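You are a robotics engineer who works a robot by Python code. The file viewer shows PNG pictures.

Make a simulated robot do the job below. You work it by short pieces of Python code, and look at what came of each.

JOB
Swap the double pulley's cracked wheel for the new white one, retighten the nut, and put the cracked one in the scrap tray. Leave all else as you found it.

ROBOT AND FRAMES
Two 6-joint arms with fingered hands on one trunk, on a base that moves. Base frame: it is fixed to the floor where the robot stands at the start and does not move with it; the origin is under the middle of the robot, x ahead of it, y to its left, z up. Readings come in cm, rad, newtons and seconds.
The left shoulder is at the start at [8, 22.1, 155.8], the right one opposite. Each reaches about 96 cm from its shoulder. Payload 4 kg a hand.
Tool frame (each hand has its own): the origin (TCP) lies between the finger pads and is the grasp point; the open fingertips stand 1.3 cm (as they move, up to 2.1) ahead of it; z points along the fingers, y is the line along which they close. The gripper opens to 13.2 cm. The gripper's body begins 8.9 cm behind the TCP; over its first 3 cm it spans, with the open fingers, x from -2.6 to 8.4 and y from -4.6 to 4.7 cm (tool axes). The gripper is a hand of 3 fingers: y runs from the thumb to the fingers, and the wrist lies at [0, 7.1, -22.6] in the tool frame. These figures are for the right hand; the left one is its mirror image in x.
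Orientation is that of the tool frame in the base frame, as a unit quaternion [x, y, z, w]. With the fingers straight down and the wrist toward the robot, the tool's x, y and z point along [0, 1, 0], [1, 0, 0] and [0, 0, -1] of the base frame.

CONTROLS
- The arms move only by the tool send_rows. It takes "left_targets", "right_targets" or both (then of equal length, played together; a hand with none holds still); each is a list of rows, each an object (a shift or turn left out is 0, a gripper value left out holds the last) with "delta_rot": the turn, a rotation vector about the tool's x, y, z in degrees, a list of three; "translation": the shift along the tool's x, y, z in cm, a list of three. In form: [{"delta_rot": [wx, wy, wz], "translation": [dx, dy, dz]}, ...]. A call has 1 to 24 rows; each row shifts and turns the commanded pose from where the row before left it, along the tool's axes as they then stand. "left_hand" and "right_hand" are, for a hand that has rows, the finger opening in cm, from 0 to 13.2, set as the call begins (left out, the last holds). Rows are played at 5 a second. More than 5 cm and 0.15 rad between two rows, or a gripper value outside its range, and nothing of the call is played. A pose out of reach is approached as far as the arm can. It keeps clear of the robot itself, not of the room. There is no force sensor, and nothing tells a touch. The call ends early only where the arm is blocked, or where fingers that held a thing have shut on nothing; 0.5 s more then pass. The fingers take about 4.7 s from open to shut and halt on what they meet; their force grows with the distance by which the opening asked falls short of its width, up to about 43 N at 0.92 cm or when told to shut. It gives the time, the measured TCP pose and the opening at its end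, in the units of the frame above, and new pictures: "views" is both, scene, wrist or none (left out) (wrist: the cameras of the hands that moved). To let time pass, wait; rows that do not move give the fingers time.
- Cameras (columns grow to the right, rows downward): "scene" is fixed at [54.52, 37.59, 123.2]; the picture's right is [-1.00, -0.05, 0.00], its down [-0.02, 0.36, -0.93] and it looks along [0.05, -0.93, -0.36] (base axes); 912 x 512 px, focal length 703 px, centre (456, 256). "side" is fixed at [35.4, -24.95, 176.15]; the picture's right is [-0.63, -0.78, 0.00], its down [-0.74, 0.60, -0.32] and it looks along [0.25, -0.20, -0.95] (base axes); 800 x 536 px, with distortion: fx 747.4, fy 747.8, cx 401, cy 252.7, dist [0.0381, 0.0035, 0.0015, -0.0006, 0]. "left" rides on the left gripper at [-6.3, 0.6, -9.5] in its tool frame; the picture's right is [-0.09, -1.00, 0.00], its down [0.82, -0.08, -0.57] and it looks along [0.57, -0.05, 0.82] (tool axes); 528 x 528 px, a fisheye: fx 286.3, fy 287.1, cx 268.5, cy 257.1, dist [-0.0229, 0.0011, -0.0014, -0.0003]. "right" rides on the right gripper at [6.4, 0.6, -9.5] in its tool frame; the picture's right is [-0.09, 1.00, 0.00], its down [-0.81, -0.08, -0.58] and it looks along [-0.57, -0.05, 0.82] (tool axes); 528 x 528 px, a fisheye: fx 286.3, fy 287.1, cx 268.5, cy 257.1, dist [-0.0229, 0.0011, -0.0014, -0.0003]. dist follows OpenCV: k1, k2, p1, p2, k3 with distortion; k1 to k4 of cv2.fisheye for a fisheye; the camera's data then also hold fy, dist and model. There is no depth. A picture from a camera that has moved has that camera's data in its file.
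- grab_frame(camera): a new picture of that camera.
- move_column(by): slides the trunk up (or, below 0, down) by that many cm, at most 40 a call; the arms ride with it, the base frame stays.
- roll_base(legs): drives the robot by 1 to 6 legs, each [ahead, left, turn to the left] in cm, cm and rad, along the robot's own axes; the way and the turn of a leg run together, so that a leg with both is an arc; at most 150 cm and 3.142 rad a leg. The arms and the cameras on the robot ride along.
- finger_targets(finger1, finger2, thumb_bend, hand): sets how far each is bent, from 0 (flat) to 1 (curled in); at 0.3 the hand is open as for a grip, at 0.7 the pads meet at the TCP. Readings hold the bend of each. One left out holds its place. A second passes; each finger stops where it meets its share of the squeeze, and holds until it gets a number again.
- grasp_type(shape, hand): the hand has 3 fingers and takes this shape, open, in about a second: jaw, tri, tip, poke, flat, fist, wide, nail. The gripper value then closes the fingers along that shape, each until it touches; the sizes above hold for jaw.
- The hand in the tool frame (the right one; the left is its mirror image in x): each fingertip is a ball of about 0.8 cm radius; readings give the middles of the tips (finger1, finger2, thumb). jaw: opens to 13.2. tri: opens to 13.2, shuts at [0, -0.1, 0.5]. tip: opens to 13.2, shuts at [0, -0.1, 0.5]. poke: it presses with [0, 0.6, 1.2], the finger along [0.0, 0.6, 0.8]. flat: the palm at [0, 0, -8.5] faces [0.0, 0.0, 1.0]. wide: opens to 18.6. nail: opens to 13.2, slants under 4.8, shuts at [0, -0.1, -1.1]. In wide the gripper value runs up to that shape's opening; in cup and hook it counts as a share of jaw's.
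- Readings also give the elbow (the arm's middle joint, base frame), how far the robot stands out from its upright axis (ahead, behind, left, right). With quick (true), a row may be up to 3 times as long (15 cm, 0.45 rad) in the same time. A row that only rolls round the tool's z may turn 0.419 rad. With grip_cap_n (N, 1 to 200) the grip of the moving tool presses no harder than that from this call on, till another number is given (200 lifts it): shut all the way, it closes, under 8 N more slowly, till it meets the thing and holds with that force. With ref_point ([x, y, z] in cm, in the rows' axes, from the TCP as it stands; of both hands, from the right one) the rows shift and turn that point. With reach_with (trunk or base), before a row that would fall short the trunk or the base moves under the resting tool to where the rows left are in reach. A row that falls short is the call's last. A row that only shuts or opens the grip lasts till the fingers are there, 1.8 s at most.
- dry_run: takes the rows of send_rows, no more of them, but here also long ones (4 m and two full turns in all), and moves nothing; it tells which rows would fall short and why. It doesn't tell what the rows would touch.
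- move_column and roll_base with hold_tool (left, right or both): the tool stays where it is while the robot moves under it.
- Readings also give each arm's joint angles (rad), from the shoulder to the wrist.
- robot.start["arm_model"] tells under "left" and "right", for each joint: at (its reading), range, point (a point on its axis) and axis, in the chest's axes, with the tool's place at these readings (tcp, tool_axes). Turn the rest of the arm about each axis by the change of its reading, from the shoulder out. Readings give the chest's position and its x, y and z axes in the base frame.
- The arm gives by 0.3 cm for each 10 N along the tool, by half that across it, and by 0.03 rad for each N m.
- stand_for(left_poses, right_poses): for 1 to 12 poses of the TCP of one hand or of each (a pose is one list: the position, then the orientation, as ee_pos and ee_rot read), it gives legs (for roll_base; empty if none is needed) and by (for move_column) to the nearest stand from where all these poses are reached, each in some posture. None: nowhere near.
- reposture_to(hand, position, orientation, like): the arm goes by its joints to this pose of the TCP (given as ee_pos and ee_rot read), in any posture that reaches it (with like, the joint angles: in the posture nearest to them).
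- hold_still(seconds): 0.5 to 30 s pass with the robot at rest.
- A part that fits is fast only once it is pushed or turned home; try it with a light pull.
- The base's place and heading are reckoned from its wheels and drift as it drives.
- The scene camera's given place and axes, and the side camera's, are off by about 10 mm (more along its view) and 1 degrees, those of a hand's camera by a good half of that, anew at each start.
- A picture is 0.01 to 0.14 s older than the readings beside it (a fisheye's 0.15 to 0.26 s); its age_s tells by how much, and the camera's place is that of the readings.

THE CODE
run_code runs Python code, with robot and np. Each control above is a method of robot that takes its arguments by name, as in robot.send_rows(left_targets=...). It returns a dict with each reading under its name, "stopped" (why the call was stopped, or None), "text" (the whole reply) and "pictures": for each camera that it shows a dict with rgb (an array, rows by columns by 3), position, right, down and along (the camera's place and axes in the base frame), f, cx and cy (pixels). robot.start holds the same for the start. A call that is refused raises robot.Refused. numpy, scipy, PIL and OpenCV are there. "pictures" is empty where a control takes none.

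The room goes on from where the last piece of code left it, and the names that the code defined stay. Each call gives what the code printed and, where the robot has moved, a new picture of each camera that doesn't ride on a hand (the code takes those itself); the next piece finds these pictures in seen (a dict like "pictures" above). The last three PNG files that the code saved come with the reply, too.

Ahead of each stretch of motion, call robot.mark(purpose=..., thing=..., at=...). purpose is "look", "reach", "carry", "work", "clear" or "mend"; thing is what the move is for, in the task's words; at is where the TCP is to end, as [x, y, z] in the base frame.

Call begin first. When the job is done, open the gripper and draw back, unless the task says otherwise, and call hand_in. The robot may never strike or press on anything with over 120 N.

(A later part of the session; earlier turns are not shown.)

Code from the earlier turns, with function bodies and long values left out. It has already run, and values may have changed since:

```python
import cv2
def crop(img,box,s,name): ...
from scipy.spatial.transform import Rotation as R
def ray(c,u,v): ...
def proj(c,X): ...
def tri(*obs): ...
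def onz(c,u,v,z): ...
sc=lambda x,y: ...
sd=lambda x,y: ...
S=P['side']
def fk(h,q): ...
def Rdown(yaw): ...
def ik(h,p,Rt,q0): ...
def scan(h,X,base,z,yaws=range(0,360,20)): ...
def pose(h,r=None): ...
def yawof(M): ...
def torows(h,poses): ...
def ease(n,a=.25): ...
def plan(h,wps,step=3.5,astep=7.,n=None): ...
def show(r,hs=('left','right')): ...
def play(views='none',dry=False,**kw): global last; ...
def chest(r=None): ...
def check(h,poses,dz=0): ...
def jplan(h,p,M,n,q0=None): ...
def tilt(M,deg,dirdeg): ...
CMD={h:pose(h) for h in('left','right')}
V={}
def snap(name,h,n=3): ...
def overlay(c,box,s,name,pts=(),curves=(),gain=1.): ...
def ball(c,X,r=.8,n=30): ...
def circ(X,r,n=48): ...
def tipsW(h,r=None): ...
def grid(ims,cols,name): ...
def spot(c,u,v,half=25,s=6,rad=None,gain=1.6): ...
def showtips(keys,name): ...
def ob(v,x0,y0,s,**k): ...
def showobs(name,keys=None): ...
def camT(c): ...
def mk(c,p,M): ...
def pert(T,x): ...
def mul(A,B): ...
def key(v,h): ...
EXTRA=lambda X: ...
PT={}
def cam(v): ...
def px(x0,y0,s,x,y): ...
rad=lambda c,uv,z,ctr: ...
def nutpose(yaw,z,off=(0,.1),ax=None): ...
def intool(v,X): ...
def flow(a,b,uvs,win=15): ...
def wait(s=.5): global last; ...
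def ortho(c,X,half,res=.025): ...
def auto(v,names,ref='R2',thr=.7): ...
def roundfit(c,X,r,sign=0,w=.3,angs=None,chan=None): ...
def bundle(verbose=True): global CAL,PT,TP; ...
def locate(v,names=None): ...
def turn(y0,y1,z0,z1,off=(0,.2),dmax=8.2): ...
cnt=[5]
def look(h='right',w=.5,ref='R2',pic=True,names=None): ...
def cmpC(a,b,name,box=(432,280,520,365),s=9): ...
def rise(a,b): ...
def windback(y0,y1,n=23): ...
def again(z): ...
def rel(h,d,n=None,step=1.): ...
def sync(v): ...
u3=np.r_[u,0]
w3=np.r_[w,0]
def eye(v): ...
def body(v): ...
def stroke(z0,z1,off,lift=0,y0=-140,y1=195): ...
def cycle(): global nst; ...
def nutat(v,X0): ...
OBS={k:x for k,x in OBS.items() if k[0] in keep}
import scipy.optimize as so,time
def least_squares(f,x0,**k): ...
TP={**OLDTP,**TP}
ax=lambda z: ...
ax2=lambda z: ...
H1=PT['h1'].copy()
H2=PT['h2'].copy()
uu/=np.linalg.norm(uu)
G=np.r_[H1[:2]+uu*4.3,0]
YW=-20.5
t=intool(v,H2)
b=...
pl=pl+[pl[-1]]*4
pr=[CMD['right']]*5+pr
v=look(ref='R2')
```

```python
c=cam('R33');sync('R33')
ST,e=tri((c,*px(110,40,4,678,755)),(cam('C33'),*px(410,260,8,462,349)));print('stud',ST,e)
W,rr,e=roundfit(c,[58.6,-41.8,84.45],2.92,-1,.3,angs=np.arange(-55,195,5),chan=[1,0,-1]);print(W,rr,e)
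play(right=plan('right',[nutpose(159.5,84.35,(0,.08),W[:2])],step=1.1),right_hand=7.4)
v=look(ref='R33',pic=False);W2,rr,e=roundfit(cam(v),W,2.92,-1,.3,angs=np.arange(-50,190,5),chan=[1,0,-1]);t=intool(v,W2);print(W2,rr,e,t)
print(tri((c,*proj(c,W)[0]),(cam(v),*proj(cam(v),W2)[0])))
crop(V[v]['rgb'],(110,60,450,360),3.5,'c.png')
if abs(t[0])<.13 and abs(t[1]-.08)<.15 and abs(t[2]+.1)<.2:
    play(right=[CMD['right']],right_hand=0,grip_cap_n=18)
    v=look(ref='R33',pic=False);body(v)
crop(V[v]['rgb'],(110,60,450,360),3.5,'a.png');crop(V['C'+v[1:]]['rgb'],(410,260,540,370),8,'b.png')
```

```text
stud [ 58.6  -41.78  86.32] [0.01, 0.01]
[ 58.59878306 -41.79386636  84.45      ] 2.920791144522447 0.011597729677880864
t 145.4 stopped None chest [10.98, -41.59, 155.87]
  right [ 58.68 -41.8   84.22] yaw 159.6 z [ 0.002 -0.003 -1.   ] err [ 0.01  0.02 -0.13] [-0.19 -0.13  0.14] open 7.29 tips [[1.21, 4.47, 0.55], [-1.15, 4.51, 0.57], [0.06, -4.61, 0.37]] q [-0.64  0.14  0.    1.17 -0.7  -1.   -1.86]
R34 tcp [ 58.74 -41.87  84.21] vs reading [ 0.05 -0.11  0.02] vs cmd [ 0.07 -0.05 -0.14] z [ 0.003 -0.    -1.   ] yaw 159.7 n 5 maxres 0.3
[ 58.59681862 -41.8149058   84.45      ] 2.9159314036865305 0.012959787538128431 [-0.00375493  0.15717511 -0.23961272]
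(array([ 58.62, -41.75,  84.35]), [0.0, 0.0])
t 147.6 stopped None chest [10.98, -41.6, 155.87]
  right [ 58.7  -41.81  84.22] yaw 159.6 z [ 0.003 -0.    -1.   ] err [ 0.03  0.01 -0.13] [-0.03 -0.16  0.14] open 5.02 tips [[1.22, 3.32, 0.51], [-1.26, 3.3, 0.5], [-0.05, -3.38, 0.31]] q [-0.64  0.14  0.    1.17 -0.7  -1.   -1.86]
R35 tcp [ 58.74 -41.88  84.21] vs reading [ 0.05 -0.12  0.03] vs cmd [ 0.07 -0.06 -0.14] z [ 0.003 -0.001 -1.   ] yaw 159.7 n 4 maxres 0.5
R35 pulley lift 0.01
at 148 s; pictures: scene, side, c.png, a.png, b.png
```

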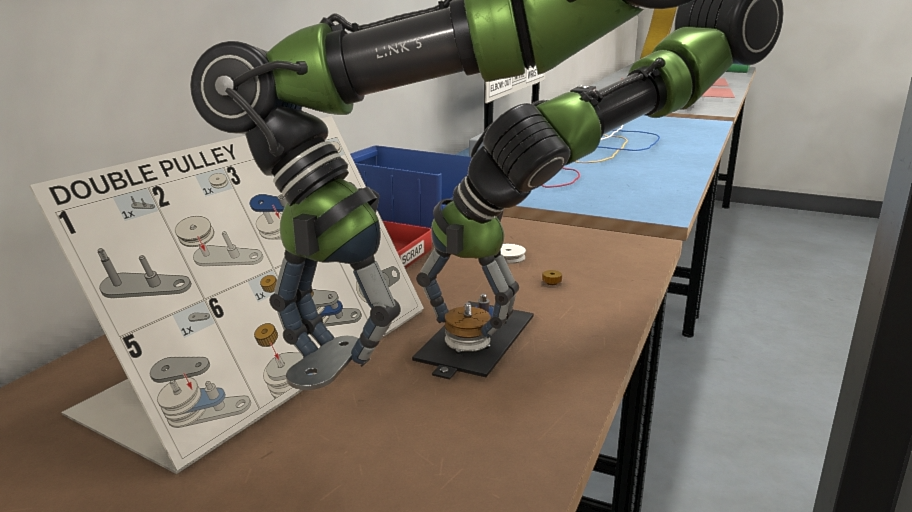

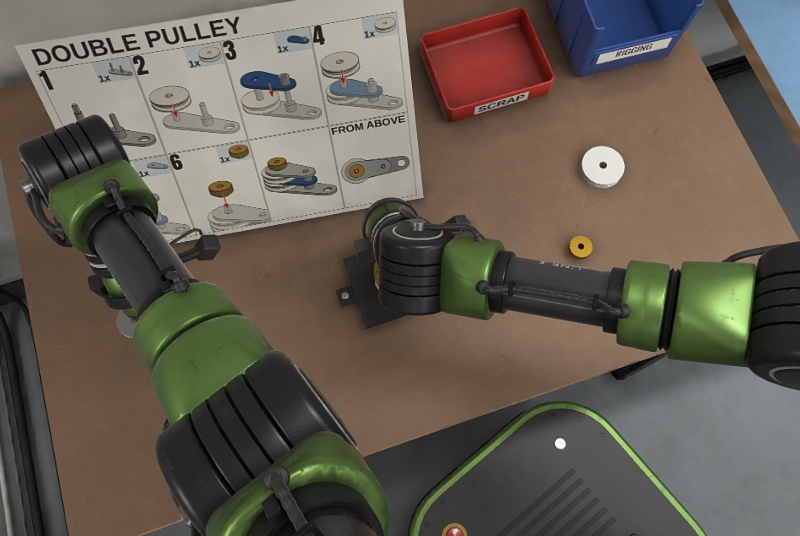

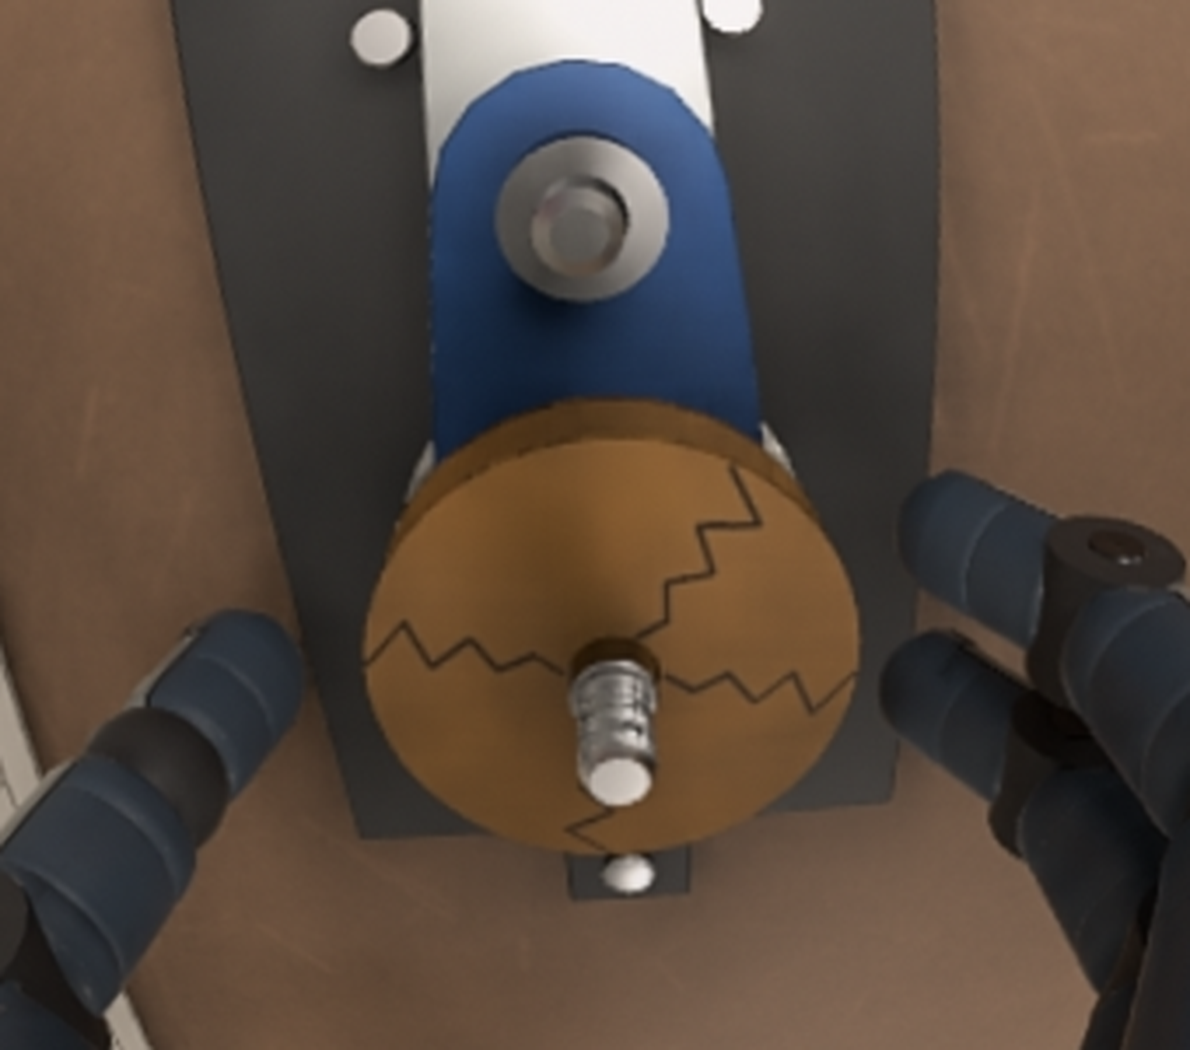

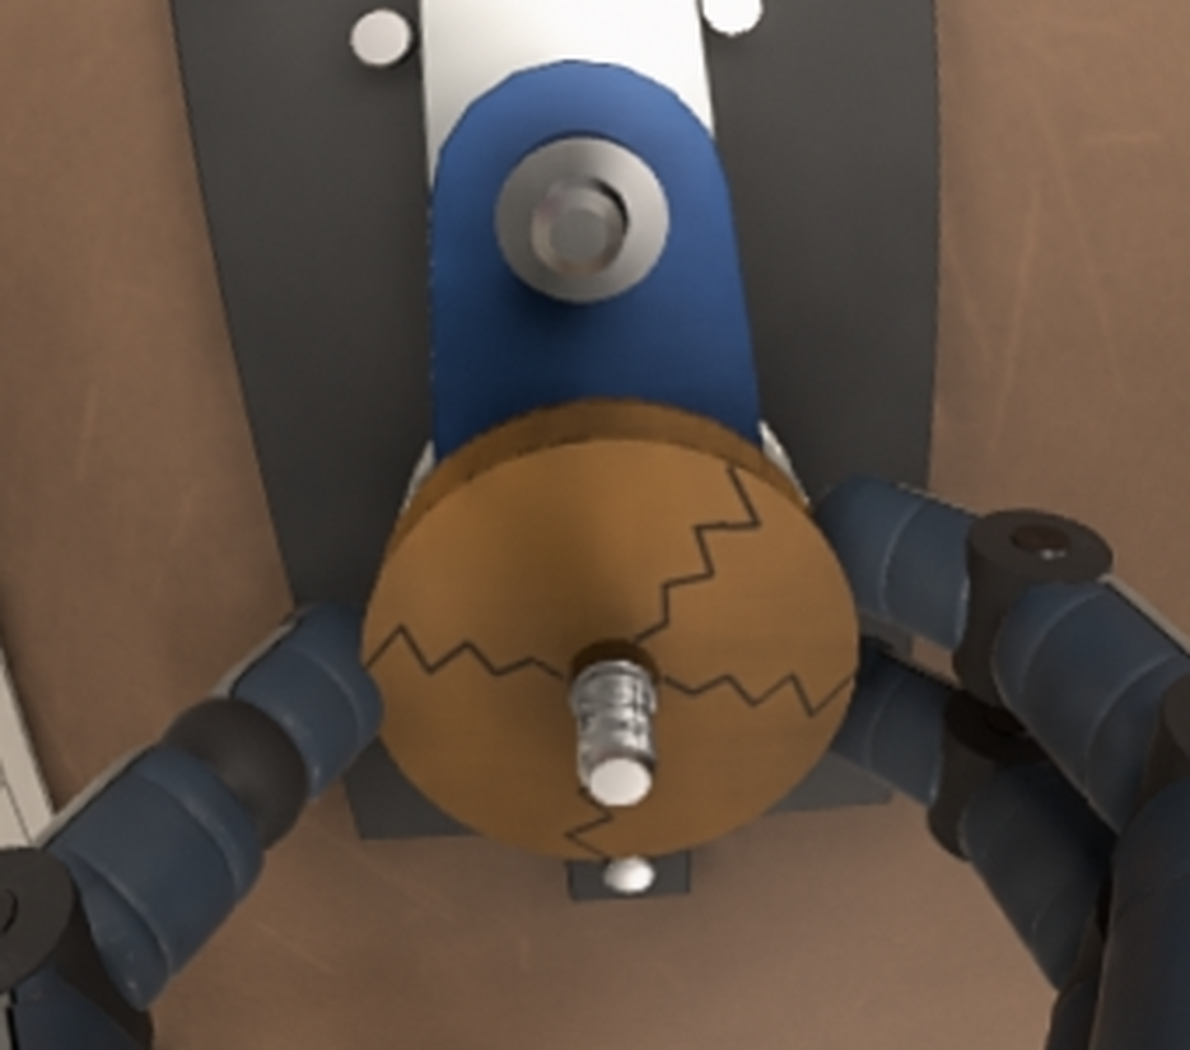

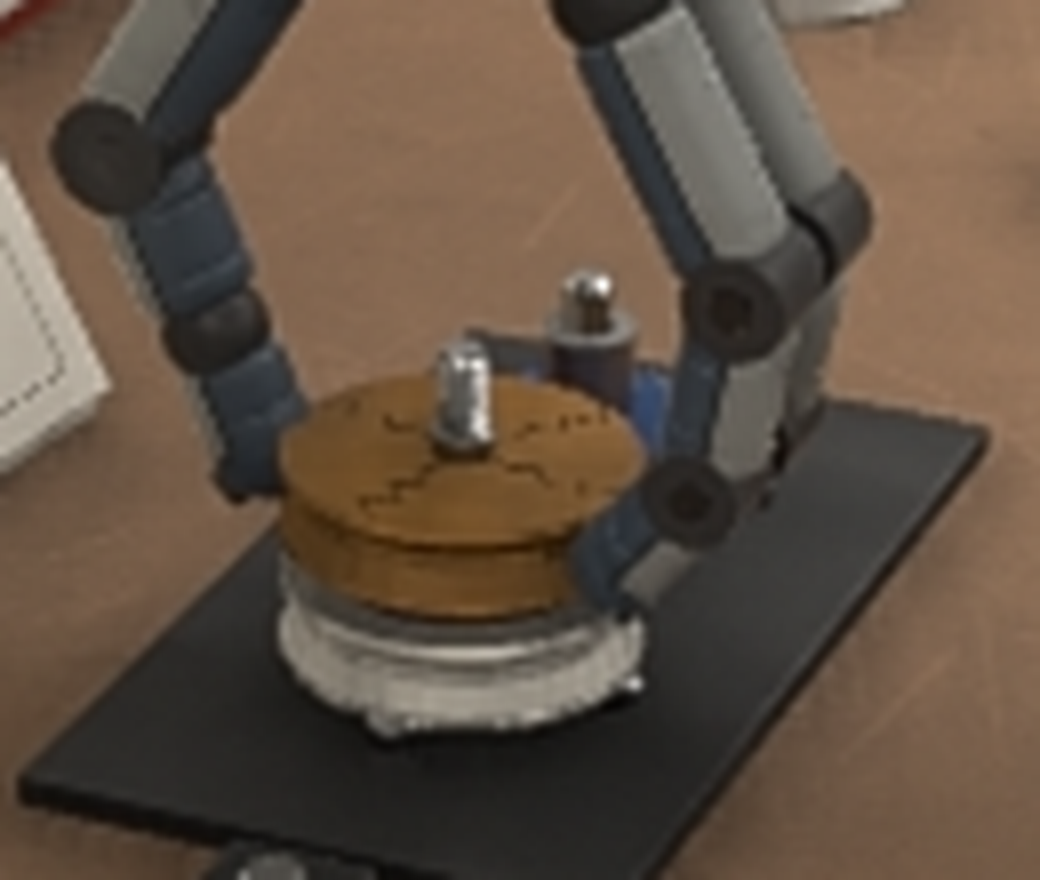

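```python
def low(v):
    g=lambda k:cv2.cvtColor(V[k]['rgb'],cv2.COLOR_RGB2GRAY).astype(np.float32)
    a=g('C1')[340:356,458:478].mean(1);b=g('C'+v[1:])[:,458:478].mean(1);ds=np.arange(-6,2,.05)
    s=[np.corrcoef(a,np.interp(np.arange(340,356)+d,np.arange(512),b))[0,1] for d in ds];z=-ds[np.argmax(s)]*.138;print(v,'lower wheel lift %.2f'%z);return z
robot.mark(purpose='carry',thing='cracked wheel',at=[75,-72,81.8])
play(right=rel('right',[0,0,.35],n=2));v=look(ref='R33',pic=False);b=low(v)
if b<.1:
    play(right=rel('right',[0,0,3.7],n=10));v=look(ref='R33',pic=False);b=low(v);eye(v)
crop(V[v]['rgb'],(110,40,450,360),3,'a.png');crop(V['C'+v[1:]]['rgb'],(410,250,540,370),7,'b.png')
print(tri((cam('S1'),449,109.5),(cam('R1'),133/2,215/2),(cam('R26'),163/2,826/2)),tri((cam('S1'),553,79),(cam('R1'),508/2,15/2),(cam('C1'),431,229)))
for p in [(420,37),(524,8),(555,79),(448,111)]: print('tray',onz(cam('S1'),*p,84).round(1))
print('board top right',tri((cam('C1'),331,117),(cam('S1'),400,0)), 'bin',tri((cam('C1'),475,157),(cam('S1'),704,5)),tri((cam('C1'),441,174),(cam('S1'),598,30)))
crop(S['rgb'],(400,0,720,140),4,'c.png')
```

```text
t 148.8 stopped None chest [10.97, -41.6, 155.87]
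  right [ 58.84 -41.8   84.64] yaw 159.6 z [ 0.003 -0.    -1.   ] err [ 0.17  0.02 -0.06] [-0.03 -0.16  0.14] open 5.01 tips [[1.22, 3.32, 0.51], [-1.26, 3.3, 0.5], [-0.05, -3.38, 0.31]] q [-0.64  0.14  0.    1.18 -0.69 -1.01 -1.87]
R36 tcp [ 58.74 -41.84  84.56] vs reading [-0.01 -0.08  0.03] vs cmd [ 0.07 -0.02 -0.14] z [ 0.002 -0.002 -1.   ] yaw 159.7 n 4 maxres 0.4
R36 lower wheel lift 0.00
t 151.7 stopped None chest [10.98, -41.6, 155.87]
  right [ 58.78 -41.77  88.36] yaw 159.6 z [ 0.003 -0.    -1.   ] err [ 0.11  0.05 -0.04] [-0.03 -0.16  0.14] open 5.01 tips [[1.22, 3.32, 0.51], [-1.26, 3.3, 0.5], [-0.05, -3.38, 0.31]] q [-0.64  0.11  0.    1.34 -0.65 -1.11 -1.96]
R37 tcp [ 58.72 -41.81  88.37] vs reading [-0.03 -0.05  0.05] vs cmd [ 0.05  0.01 -0.03] z [ 0.002 -0.003 -1.   ] yaw 159.8 n 4 maxres 0.6
R37 lower wheel lift 0.00
R37 eye u,w -0.02 -0.05 0.81 0.01
(array([ 72.23, -62.25,  83.99]), [0.13, 0.1, 0.12]) (array([ 66.56, -76.47,  84.01]), [0.08, 0.15, 0.08])
tray [ 83.7 -66.4  84. ]
tray [ 77.9 -81.   84. ]
tray [ 66.5 -76.6  84. ]
tray [ 72.1 -61.9  84. ]
board top right (array([ 77.8 , -57.78, 106.41]), [0.58, 0.58]) bin (array([ 59.61, -94.14,  92.63]), [0.16, 0.16]) (array([ 65.27, -80.89,  92.75]), [0.1, 0.1])
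at 152 s; pictures: scene, side, a.png, b.png, c.png
```

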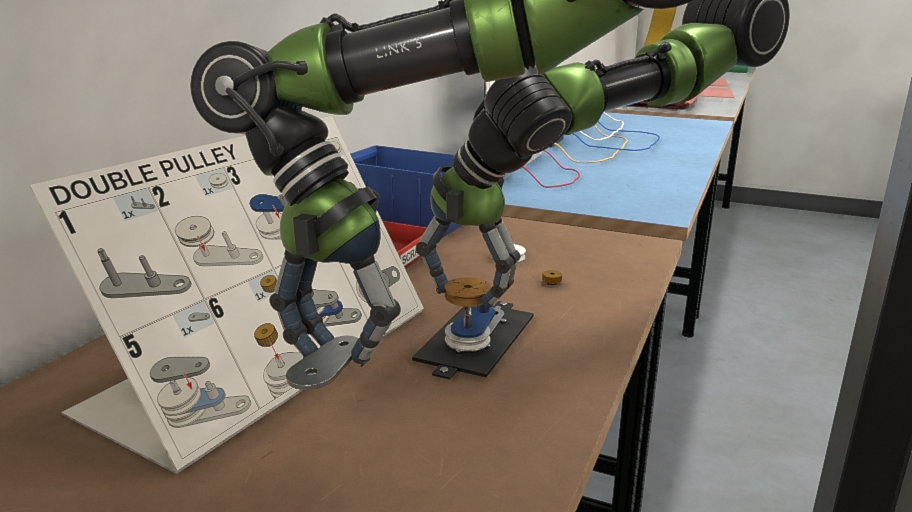

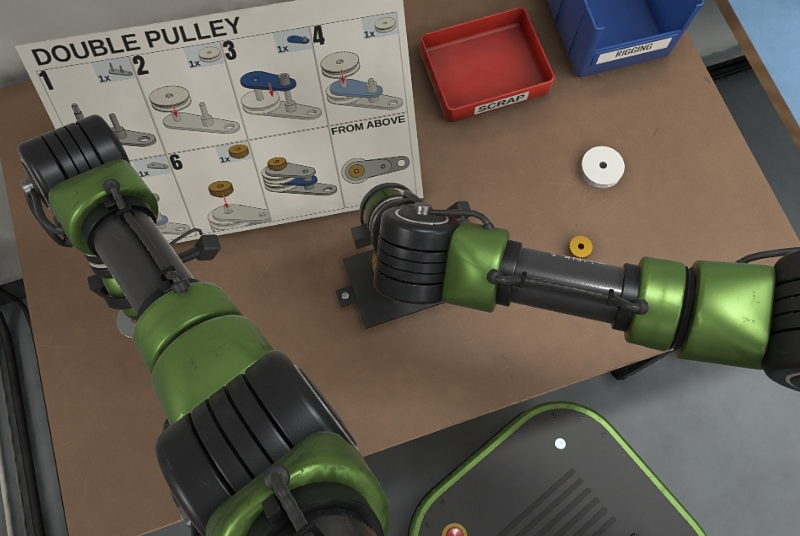

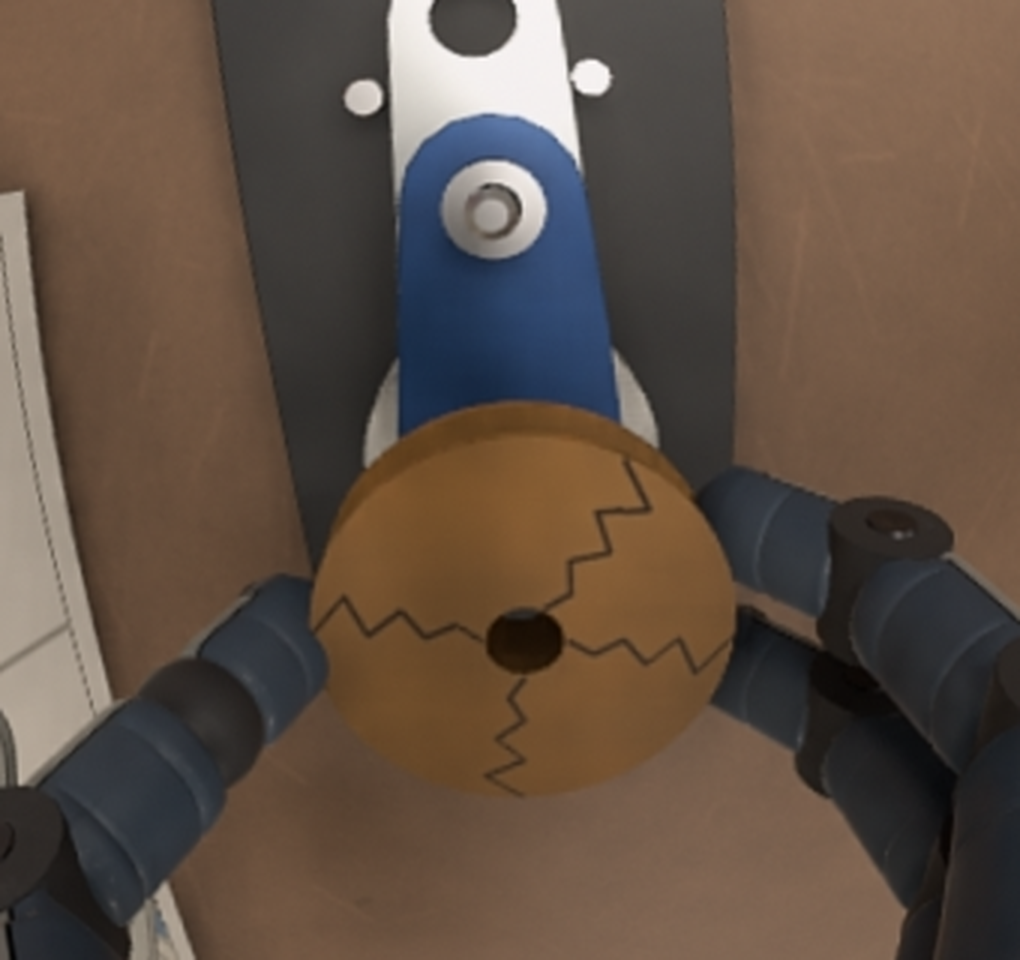

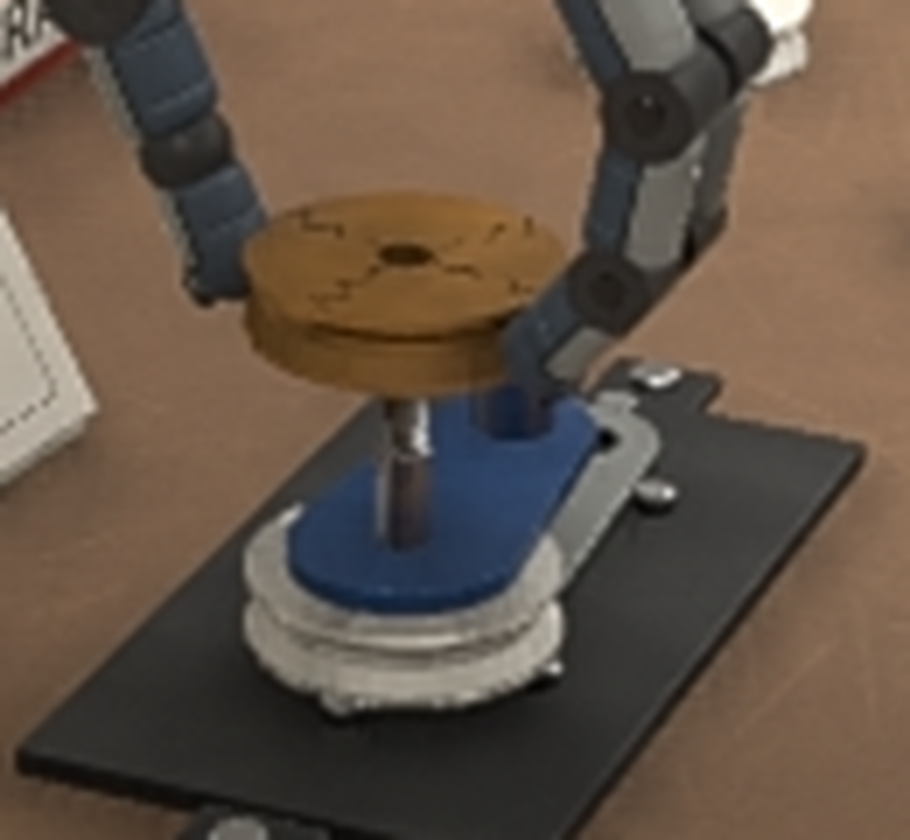

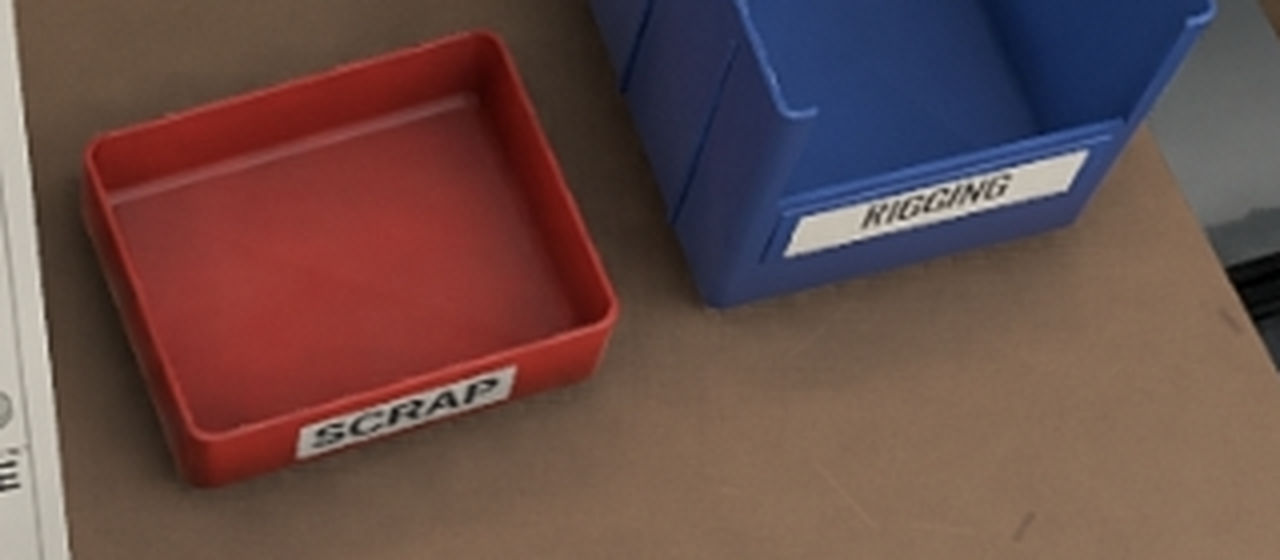

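```python
sync('R37')
pr=plan('right',[([60.3,-55,88.6],Rdown(150)),([65.5,-67.5,88.6],Rdown(130)),([74.6,-73.7,87.6],Rdown(115))],step=2.8);o=check('right',pr)
Ea=np.array([65.4,-52,80.4]);Eb=np.array([78.2,-58.7,106.8]);E=Ea+np.linspace(0,1,50)[:,None]*(Eb-Ea)
for nm,t in dict(wrist=[0,7.1,-22.6],body=[0,0,-11],knuckle=[0,-6.3,-5],tip=[0,-4.2,1]).items(): print(nm,min(np.linalg.norm(E-(p+M@t),axis=1).min() for p,M in pr+[(pr[-1][0]-[0,0,6],pr[-1][1])]).round(1))
robot.mark(purpose='carry',thing='cracked wheel',at=[74.6,-73.7,81.8])
play(right=pr);wait();snap('R38','right');snap('S38','side');snap('C38','scene');cnt[0]=38
rim=np.array([[83.7,-66.4,84],[77.9,-81,84],[66.5,-76.6,84],[72.1,-61.9,84]]);rc=np.concatenate([np.linspace(rim[i],rim[(i+1)%4],30) for i in range(4)])
overlay(cam('R38'),(0,0,528,528),2,'a.png',curves=[rc],pts=[[65.27,-80.89,92.75]])
```

```text
right n 17 max err 0.000 elbow min 0.67 j5 max 1.10 j6 -2.1 -1.72 end [ 0.07  0.54  0.    0.67 -0.74 -0.97 -1.72]
wrist 10.7
body 12.5
knuckle 5.9
tip 5.0
t 157.0 stopped None chest [11.08, -41.65, 155.76]
  right [ 74.49 -73.77  87.41] yaw 115.0 z [ 0.003  0.003 -1.   ] err [-0.11 -0.07 -0.19] [ 0.16 -0.2  -0.04] open 5.01 tips [[1.22, 3.32, 0.51], [-1.26, 3.3, 0.5], [0.06, -3.26, 0.36]] q [ 0.07  0.51  0.    0.73 -0.73 -0.99 -1.74]
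at 157 s; pictures: scene, side, a.png
```

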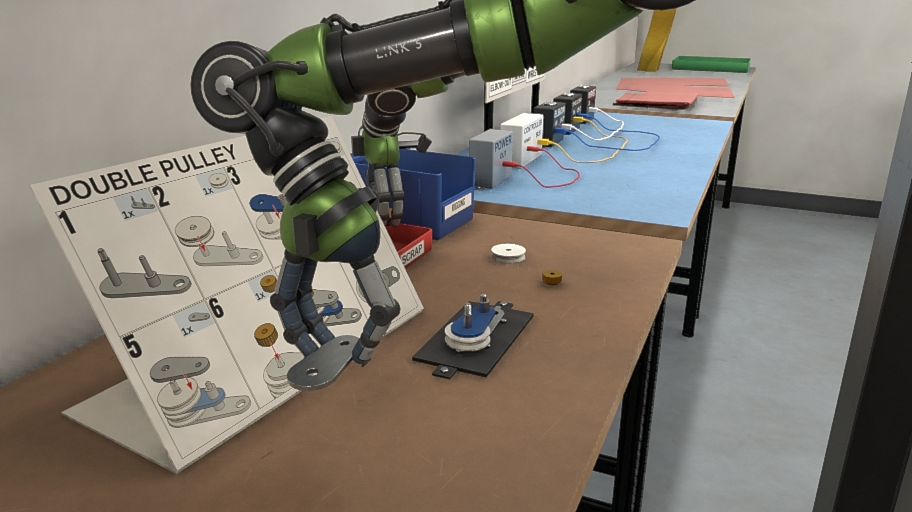

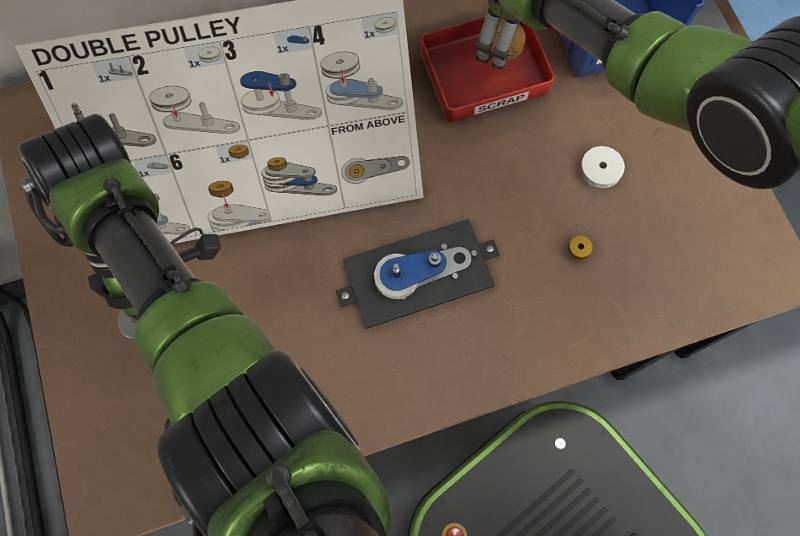

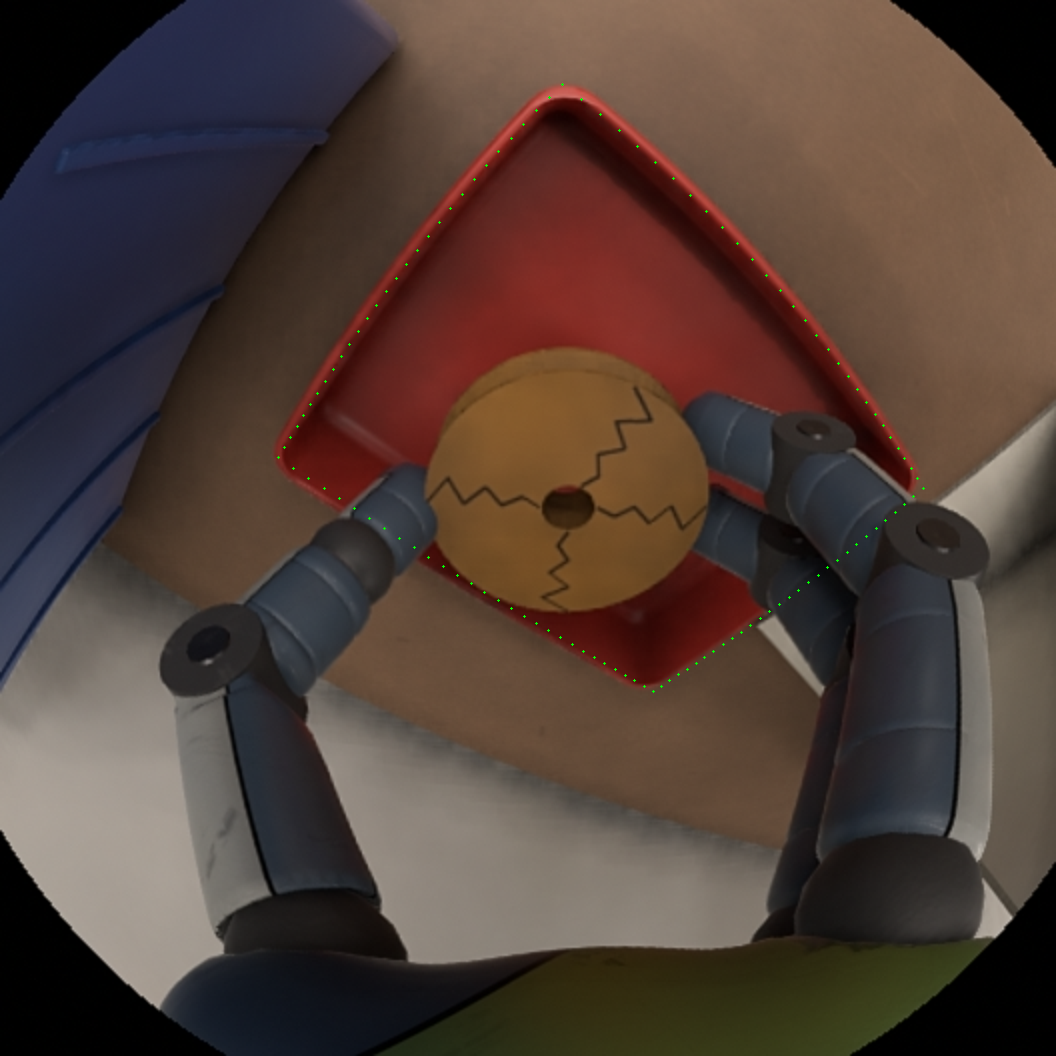

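```python
last=robot.move_column(by=-5.6);CMD={h:(CMD[h][0]-[0,0,5.6],CMD[h][1]) for h in CMD};show(last)
assert not last['stopped'] and last['right_ee_pos'][2]<82.1
robot.mark(purpose='clear',thing='cracked wheel',at=[74.6,-73.7,87.4])
play(right=[CMD['right']],right_hand=6.8);c=snap('R39','right')
last=robot.move_column(by=5.6);CMD={h:(CMD[h][0]+[0,0,5.6],CMD[h][1]) for h in CMD};show(last)
c2=snap('R40','right');cnt[0]=40;grid([c['rgb'],c2['rgb']],2,'a.png')
```

```text
t 158.9 stopped None chest [10.99, -41.71, 150.28]
  left [ 69.29 -17.91  87.38] yaw -20.2 z [-0.001  0.004 -1.   ] err [-0.31  0.09  0.18] [0.25 0.04 0.3 ] open 2.91 tips [[-1.22, 2.04, 0.51], [1.17, 2.31, 0.57], [0.01, -2.43, 0.42]] q [-0.01  0.61  0.    0.73 -0.24 -2.   -0.36]
  right [ 74.45 -73.84  81.92] yaw 115.0 z [ 0.002  0.002 -1.   ] err [-0.15 -0.14 -0.08] [ 0.14 -0.09 -0.04] open 5.01 tips [[1.22, 3.32, 0.51], [-1.26, 3.3, 0.5], [0.06, -3.26, 0.36]] q [ 0.07  0.51  0.    0.73 -0.73 -1.   -1.74]
t 160.0 stopped None chest [11.04, -41.71, 150.28]
  right [ 74.49 -73.84  81.91] yaw 115.0 z [ 0.002  0.002 -1.   ] err [-0.11 -0.14 -0.09] [ 0.14 -0.09 -0.04] open 6.7 tips [[1.24, 4.23, 0.55], [-1.18, 4.13, 0.53], [0.03, -4.25, 0.46]] q [ 0.07  0.51  0.    0.73 -0.73 -0.99 -1.74]
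t 161.4 stopped None chest [11.16, -41.68, 155.78]
  left [ 69.4  -17.81  92.94] yaw -20.2 z [-0.001  0.004 -1.   ] err [-0.2   0.19  0.14] [0.25 0.04 0.3 ] open 2.91 tips [[-1.21, 2.07, 0.5], [1.17, 2.31, 0.57], [0.01, -2.43, 0.42]] q [-0.01  0.61  0.    0.73 -0.24 -1.99 -0.36]
  right [ 74.46 -73.73  87.47] yaw 115.0 z [-0.001  0.004 -1.   ] err [-0.14 -0.03 -0.13] [ 0.22  0.05 -0.04] open 6.71 tips [[1.24, 4.23, 0.55], [-1.18, 4.13, 0.53], [0.03, -4.25, 0.46]] q [ 0.07  0.52  0.    0.72 -0.73 -0.99 -1.74]
at 161 s; pictures: scene, side, a.png
```

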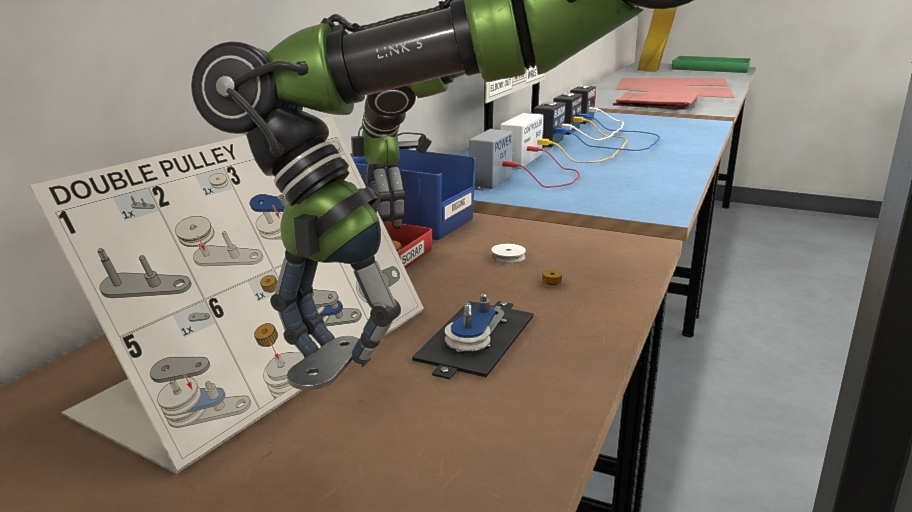

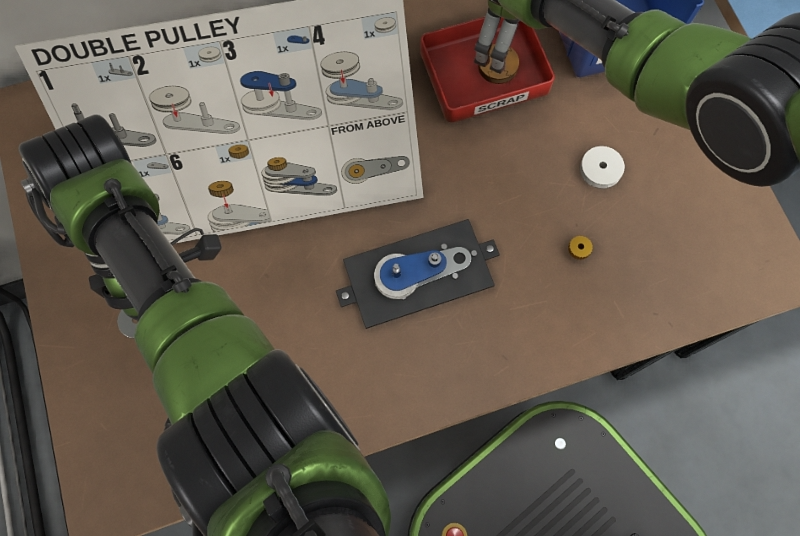

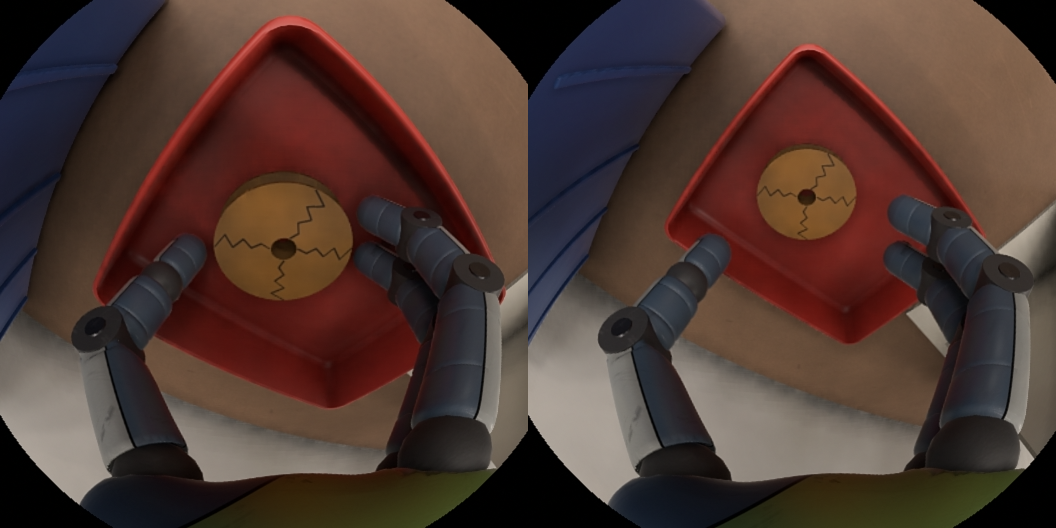

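```python
CMD['right']=(cam('R40')['T'][0],CMD['right'][1]);Wn=PT['new']
pr=plan('right',[([63,-70,87.3],Rdown(125)),nutpose(135,84.2,(0,.1),Wn[:2])],step=2.6);check('right',pr)
robot.mark(purpose='reach',thing='new white wheel',at=[53.2,-74.1,81.5])
play(right=pr,right_hand=7.6);v=look(pic=False);TP.pop(key(v,'right'),None);c=cam(v)
W,rr,e=roundfit(c,Wn,2.92,-1,.4,angs=np.arange(-70,160,5));print(W,rr,e,intool(v,W),c['T'][0])
Hh,r2,e=roundfit(c,W,.53,1,.25);print(Hh,r2,e,tri((c,*proj(c,Hh)[0]),(cam('C1'),*OBS[('C1','new')])))
overlay(c,(110,40,450,360),3,'a.png',curves=[circ(W,rr)])
```

```text
right n 11 max err 0.000 elbow min 0.77 j5 max 1.07 j6 -2.28 -1.75 end [ 0.18 -0.16  0.    1.51 -0.52 -0.81 -2.28]
t 164.1 stopped None chest [10.99, -41.73, 155.86]
  right [ 53.31 -73.99  84.38] yaw 134.9 z [-0.004  0.005 -1.   ] err [0.03 0.19 0.18] [ 0.27  0.24 -0.08] open 7.43 tips [[1.19, 4.45, 0.49], [-1.1, 4.6, 0.52], [0.0, -4.66, 0.44]] q [ 0.18 -0.17  0.    1.52 -0.52 -0.82 -2.28]
[ 53.15915161 -73.99069887  81.43451253] 2.925242141736242 0.011922202862790998 [0.05917216 0.13341445 2.9126327 ] [ 53.30690628 -74.052133    84.34640614]
[ 53.1633959  -73.98795129  81.43451253] 0.5275869351551009 0.010582732305711773 (array([ 53.19, -74.01,  81.49]), [0.05, 0.05])
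at 165 s; pictures: scene, side, a.png
```

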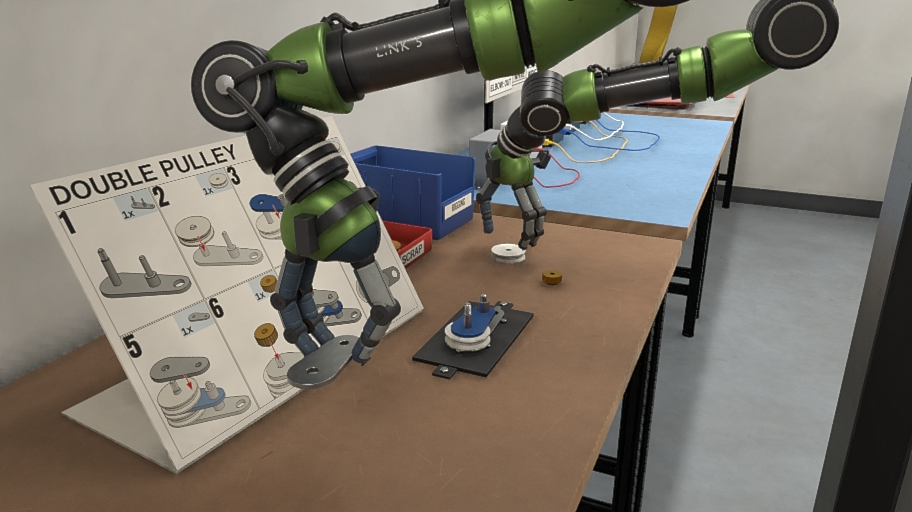

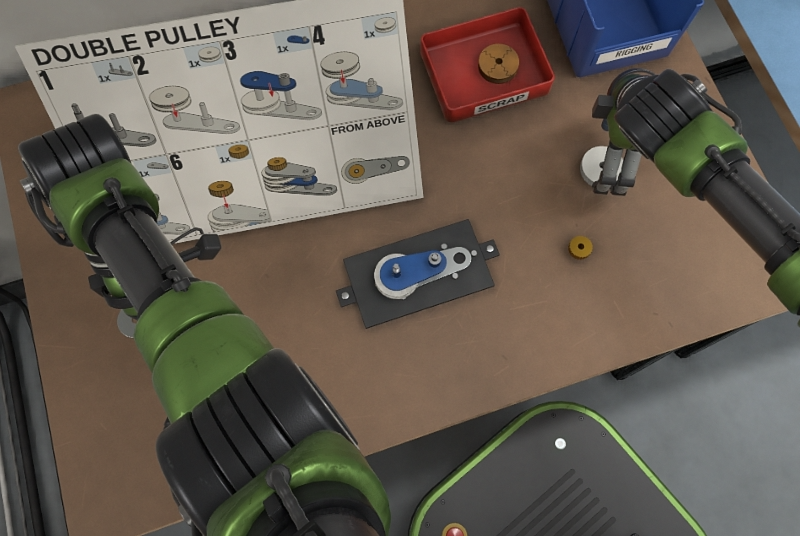

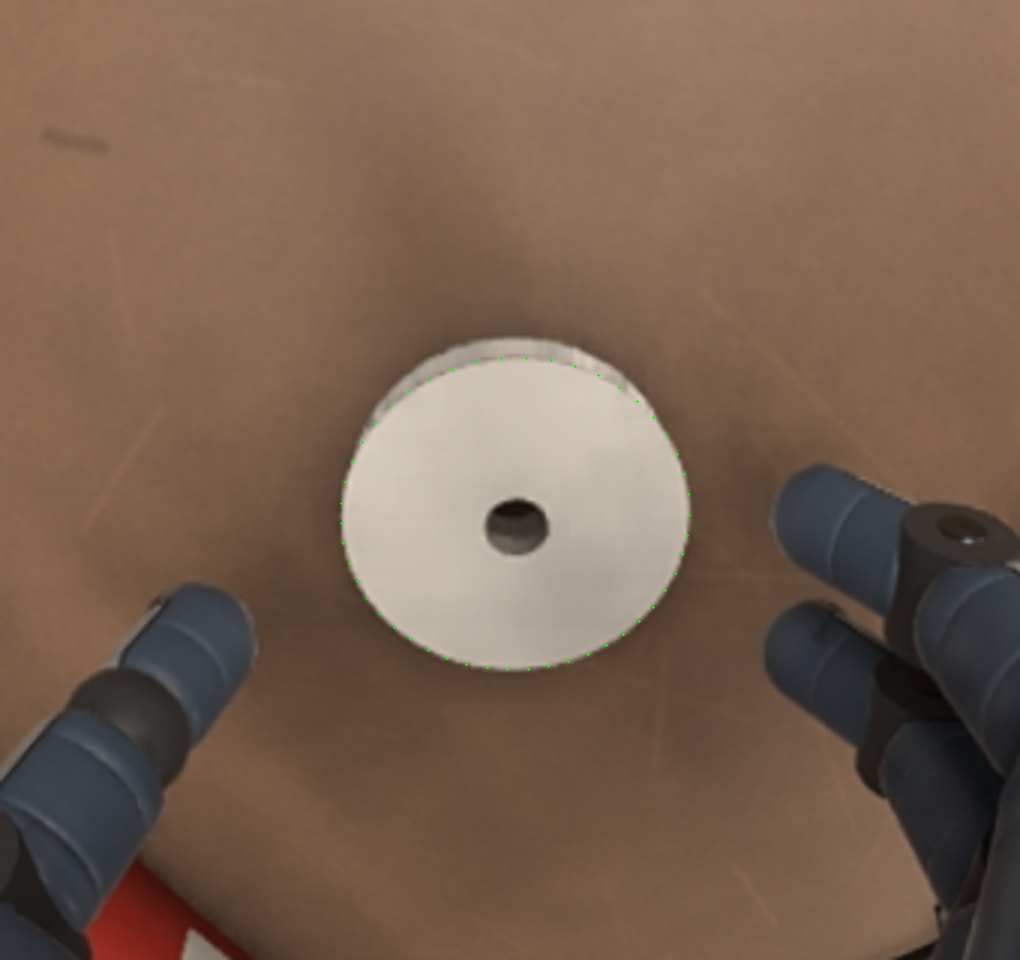

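```python
sync(v)
play(right=plan('right',[nutpose(135,81.48,(0,.12),W[:2])],n=5))
play(right=[CMD['right']],right_hand=0,grip_cap_n=16)
v=look(pic=False);TP.pop(key(v,'right'),None)
def inhand(v,r0,z0,sign=-1,chan=None,angs=None,hole=None):
    """3D fit of a round top face in the tool frame"""
    h=V[v]['hand'];c=mk(V[v],*CAL[h]);g=cv2.GaussianBlur(c['rgb'].astype(np.float32)@np.array(chan or [.33,.33,.33],np.float32),(0,0),.6)
    x=np.array([0,.15,z0,0,0.]);
    def pts(x,r,t): return x[:3]+(np.stack([np.cos(t),np.sin(t),0*t],-1)*r)@R.from_rotvec([x[3],x[4],0]).as_matrix().T
    for w_ in(.35,.2,.12):
        E=[]
        for r,t,sg in [(r0,np.radians(angs),sign),(hole,np.radians(np.arange(0,360,15)),1)]:
            rr=r+np.linspace(-1,1,61)*min(w_,r*.5);uv=np.array([proj(c,pts(x,k,t)) for k in rr]).transpose(1,0,2).astype(np.float32)
            pr=cv2.remap(g,uv[...,0].copy(),uv[...,1].copy(),cv2.INTER_CUBIC);k=(np.gradient(cv2.GaussianBlur(pr,(9,1),2),axis=1)*sg).argmax(1)
            E+=[(ray(c,*p)[1],r) for p in uv[np.arange(len(t)),k]]
        D=np.array([e[0] for e in E]);rs=np.array([e[1] for e in E])
        def f(x):
            n=R.from_rotvec([x[3],x[4],0]).as_matrix()[:,2];Q=c['position']+D*(((x[:3]-c['position'])@n)/(D@n))[:,None];return np.r_[np.linalg.norm(Q-x[:3],axis=1)-rs,x[3:]*.1]
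        s=so.least_squares(f,x,loss='cauchy',f_scale=.025);x=s.x
    print(v,'in hand',x[:3].round(2),'tilt deg',np.degrees(x[3:]).round(1),np.median(abs(s.fun)).round(3));return x
an=np.r_[np.arange(45,260,4),np.arange(290,316,4)]
inhand('R37',2.92,-.2,chan=[1,0,-1],angs=an,hole=.53);xw=inhand(v,2.92,0,angs=an,hole=.53)
crop(V[v]['rgb'],(110,100,450,360),3.5,'a.png');crop(V['C'+v[1:]]['rgb'],(460,205,570,290),10,'b.png')
```

```text
t 166.6 stopped None chest [10.98, -41.73, 155.86]
  right [ 53.18 -74.1   81.4 ] yaw 135.0 z [ 0.     0.004 -1.   ] err [-0.06 -0.02 -0.08] [ 0.26 -0.02  0.03] open 7.43 tips [[1.19, 4.45, 0.49], [-1.1, 4.6, 0.52], [0.0, -4.66, 0.44]] q [ 0.18 -0.14  0.    1.4  -0.57 -0.74 -2.21]
t 168.5 stopped None chest [10.95, -41.72, 155.86]
  right [ 53.23 -74.1   81.42] yaw 135.0 z [-0.002  0.006 -1.   ] err [-0.01 -0.02 -0.06] [0.32 0.13 0.03] open 5.04 tips [[1.18, 3.42, 0.47], [-1.27, 3.47, 0.51], [-0.05, -3.18, 0.34]] q [ 0.18 -0.14  0.    1.4  -0.56 -0.74 -2.22]
R37 in hand [ 0.    0.13 -0.32] tilt deg [-0.  -0.4] 0.012
R42 in hand [-0.07  0.24 -0.04] tilt deg [1.3 0.2] 0.009
at 169 s; pictures: scene, side, a.png, b.png
```

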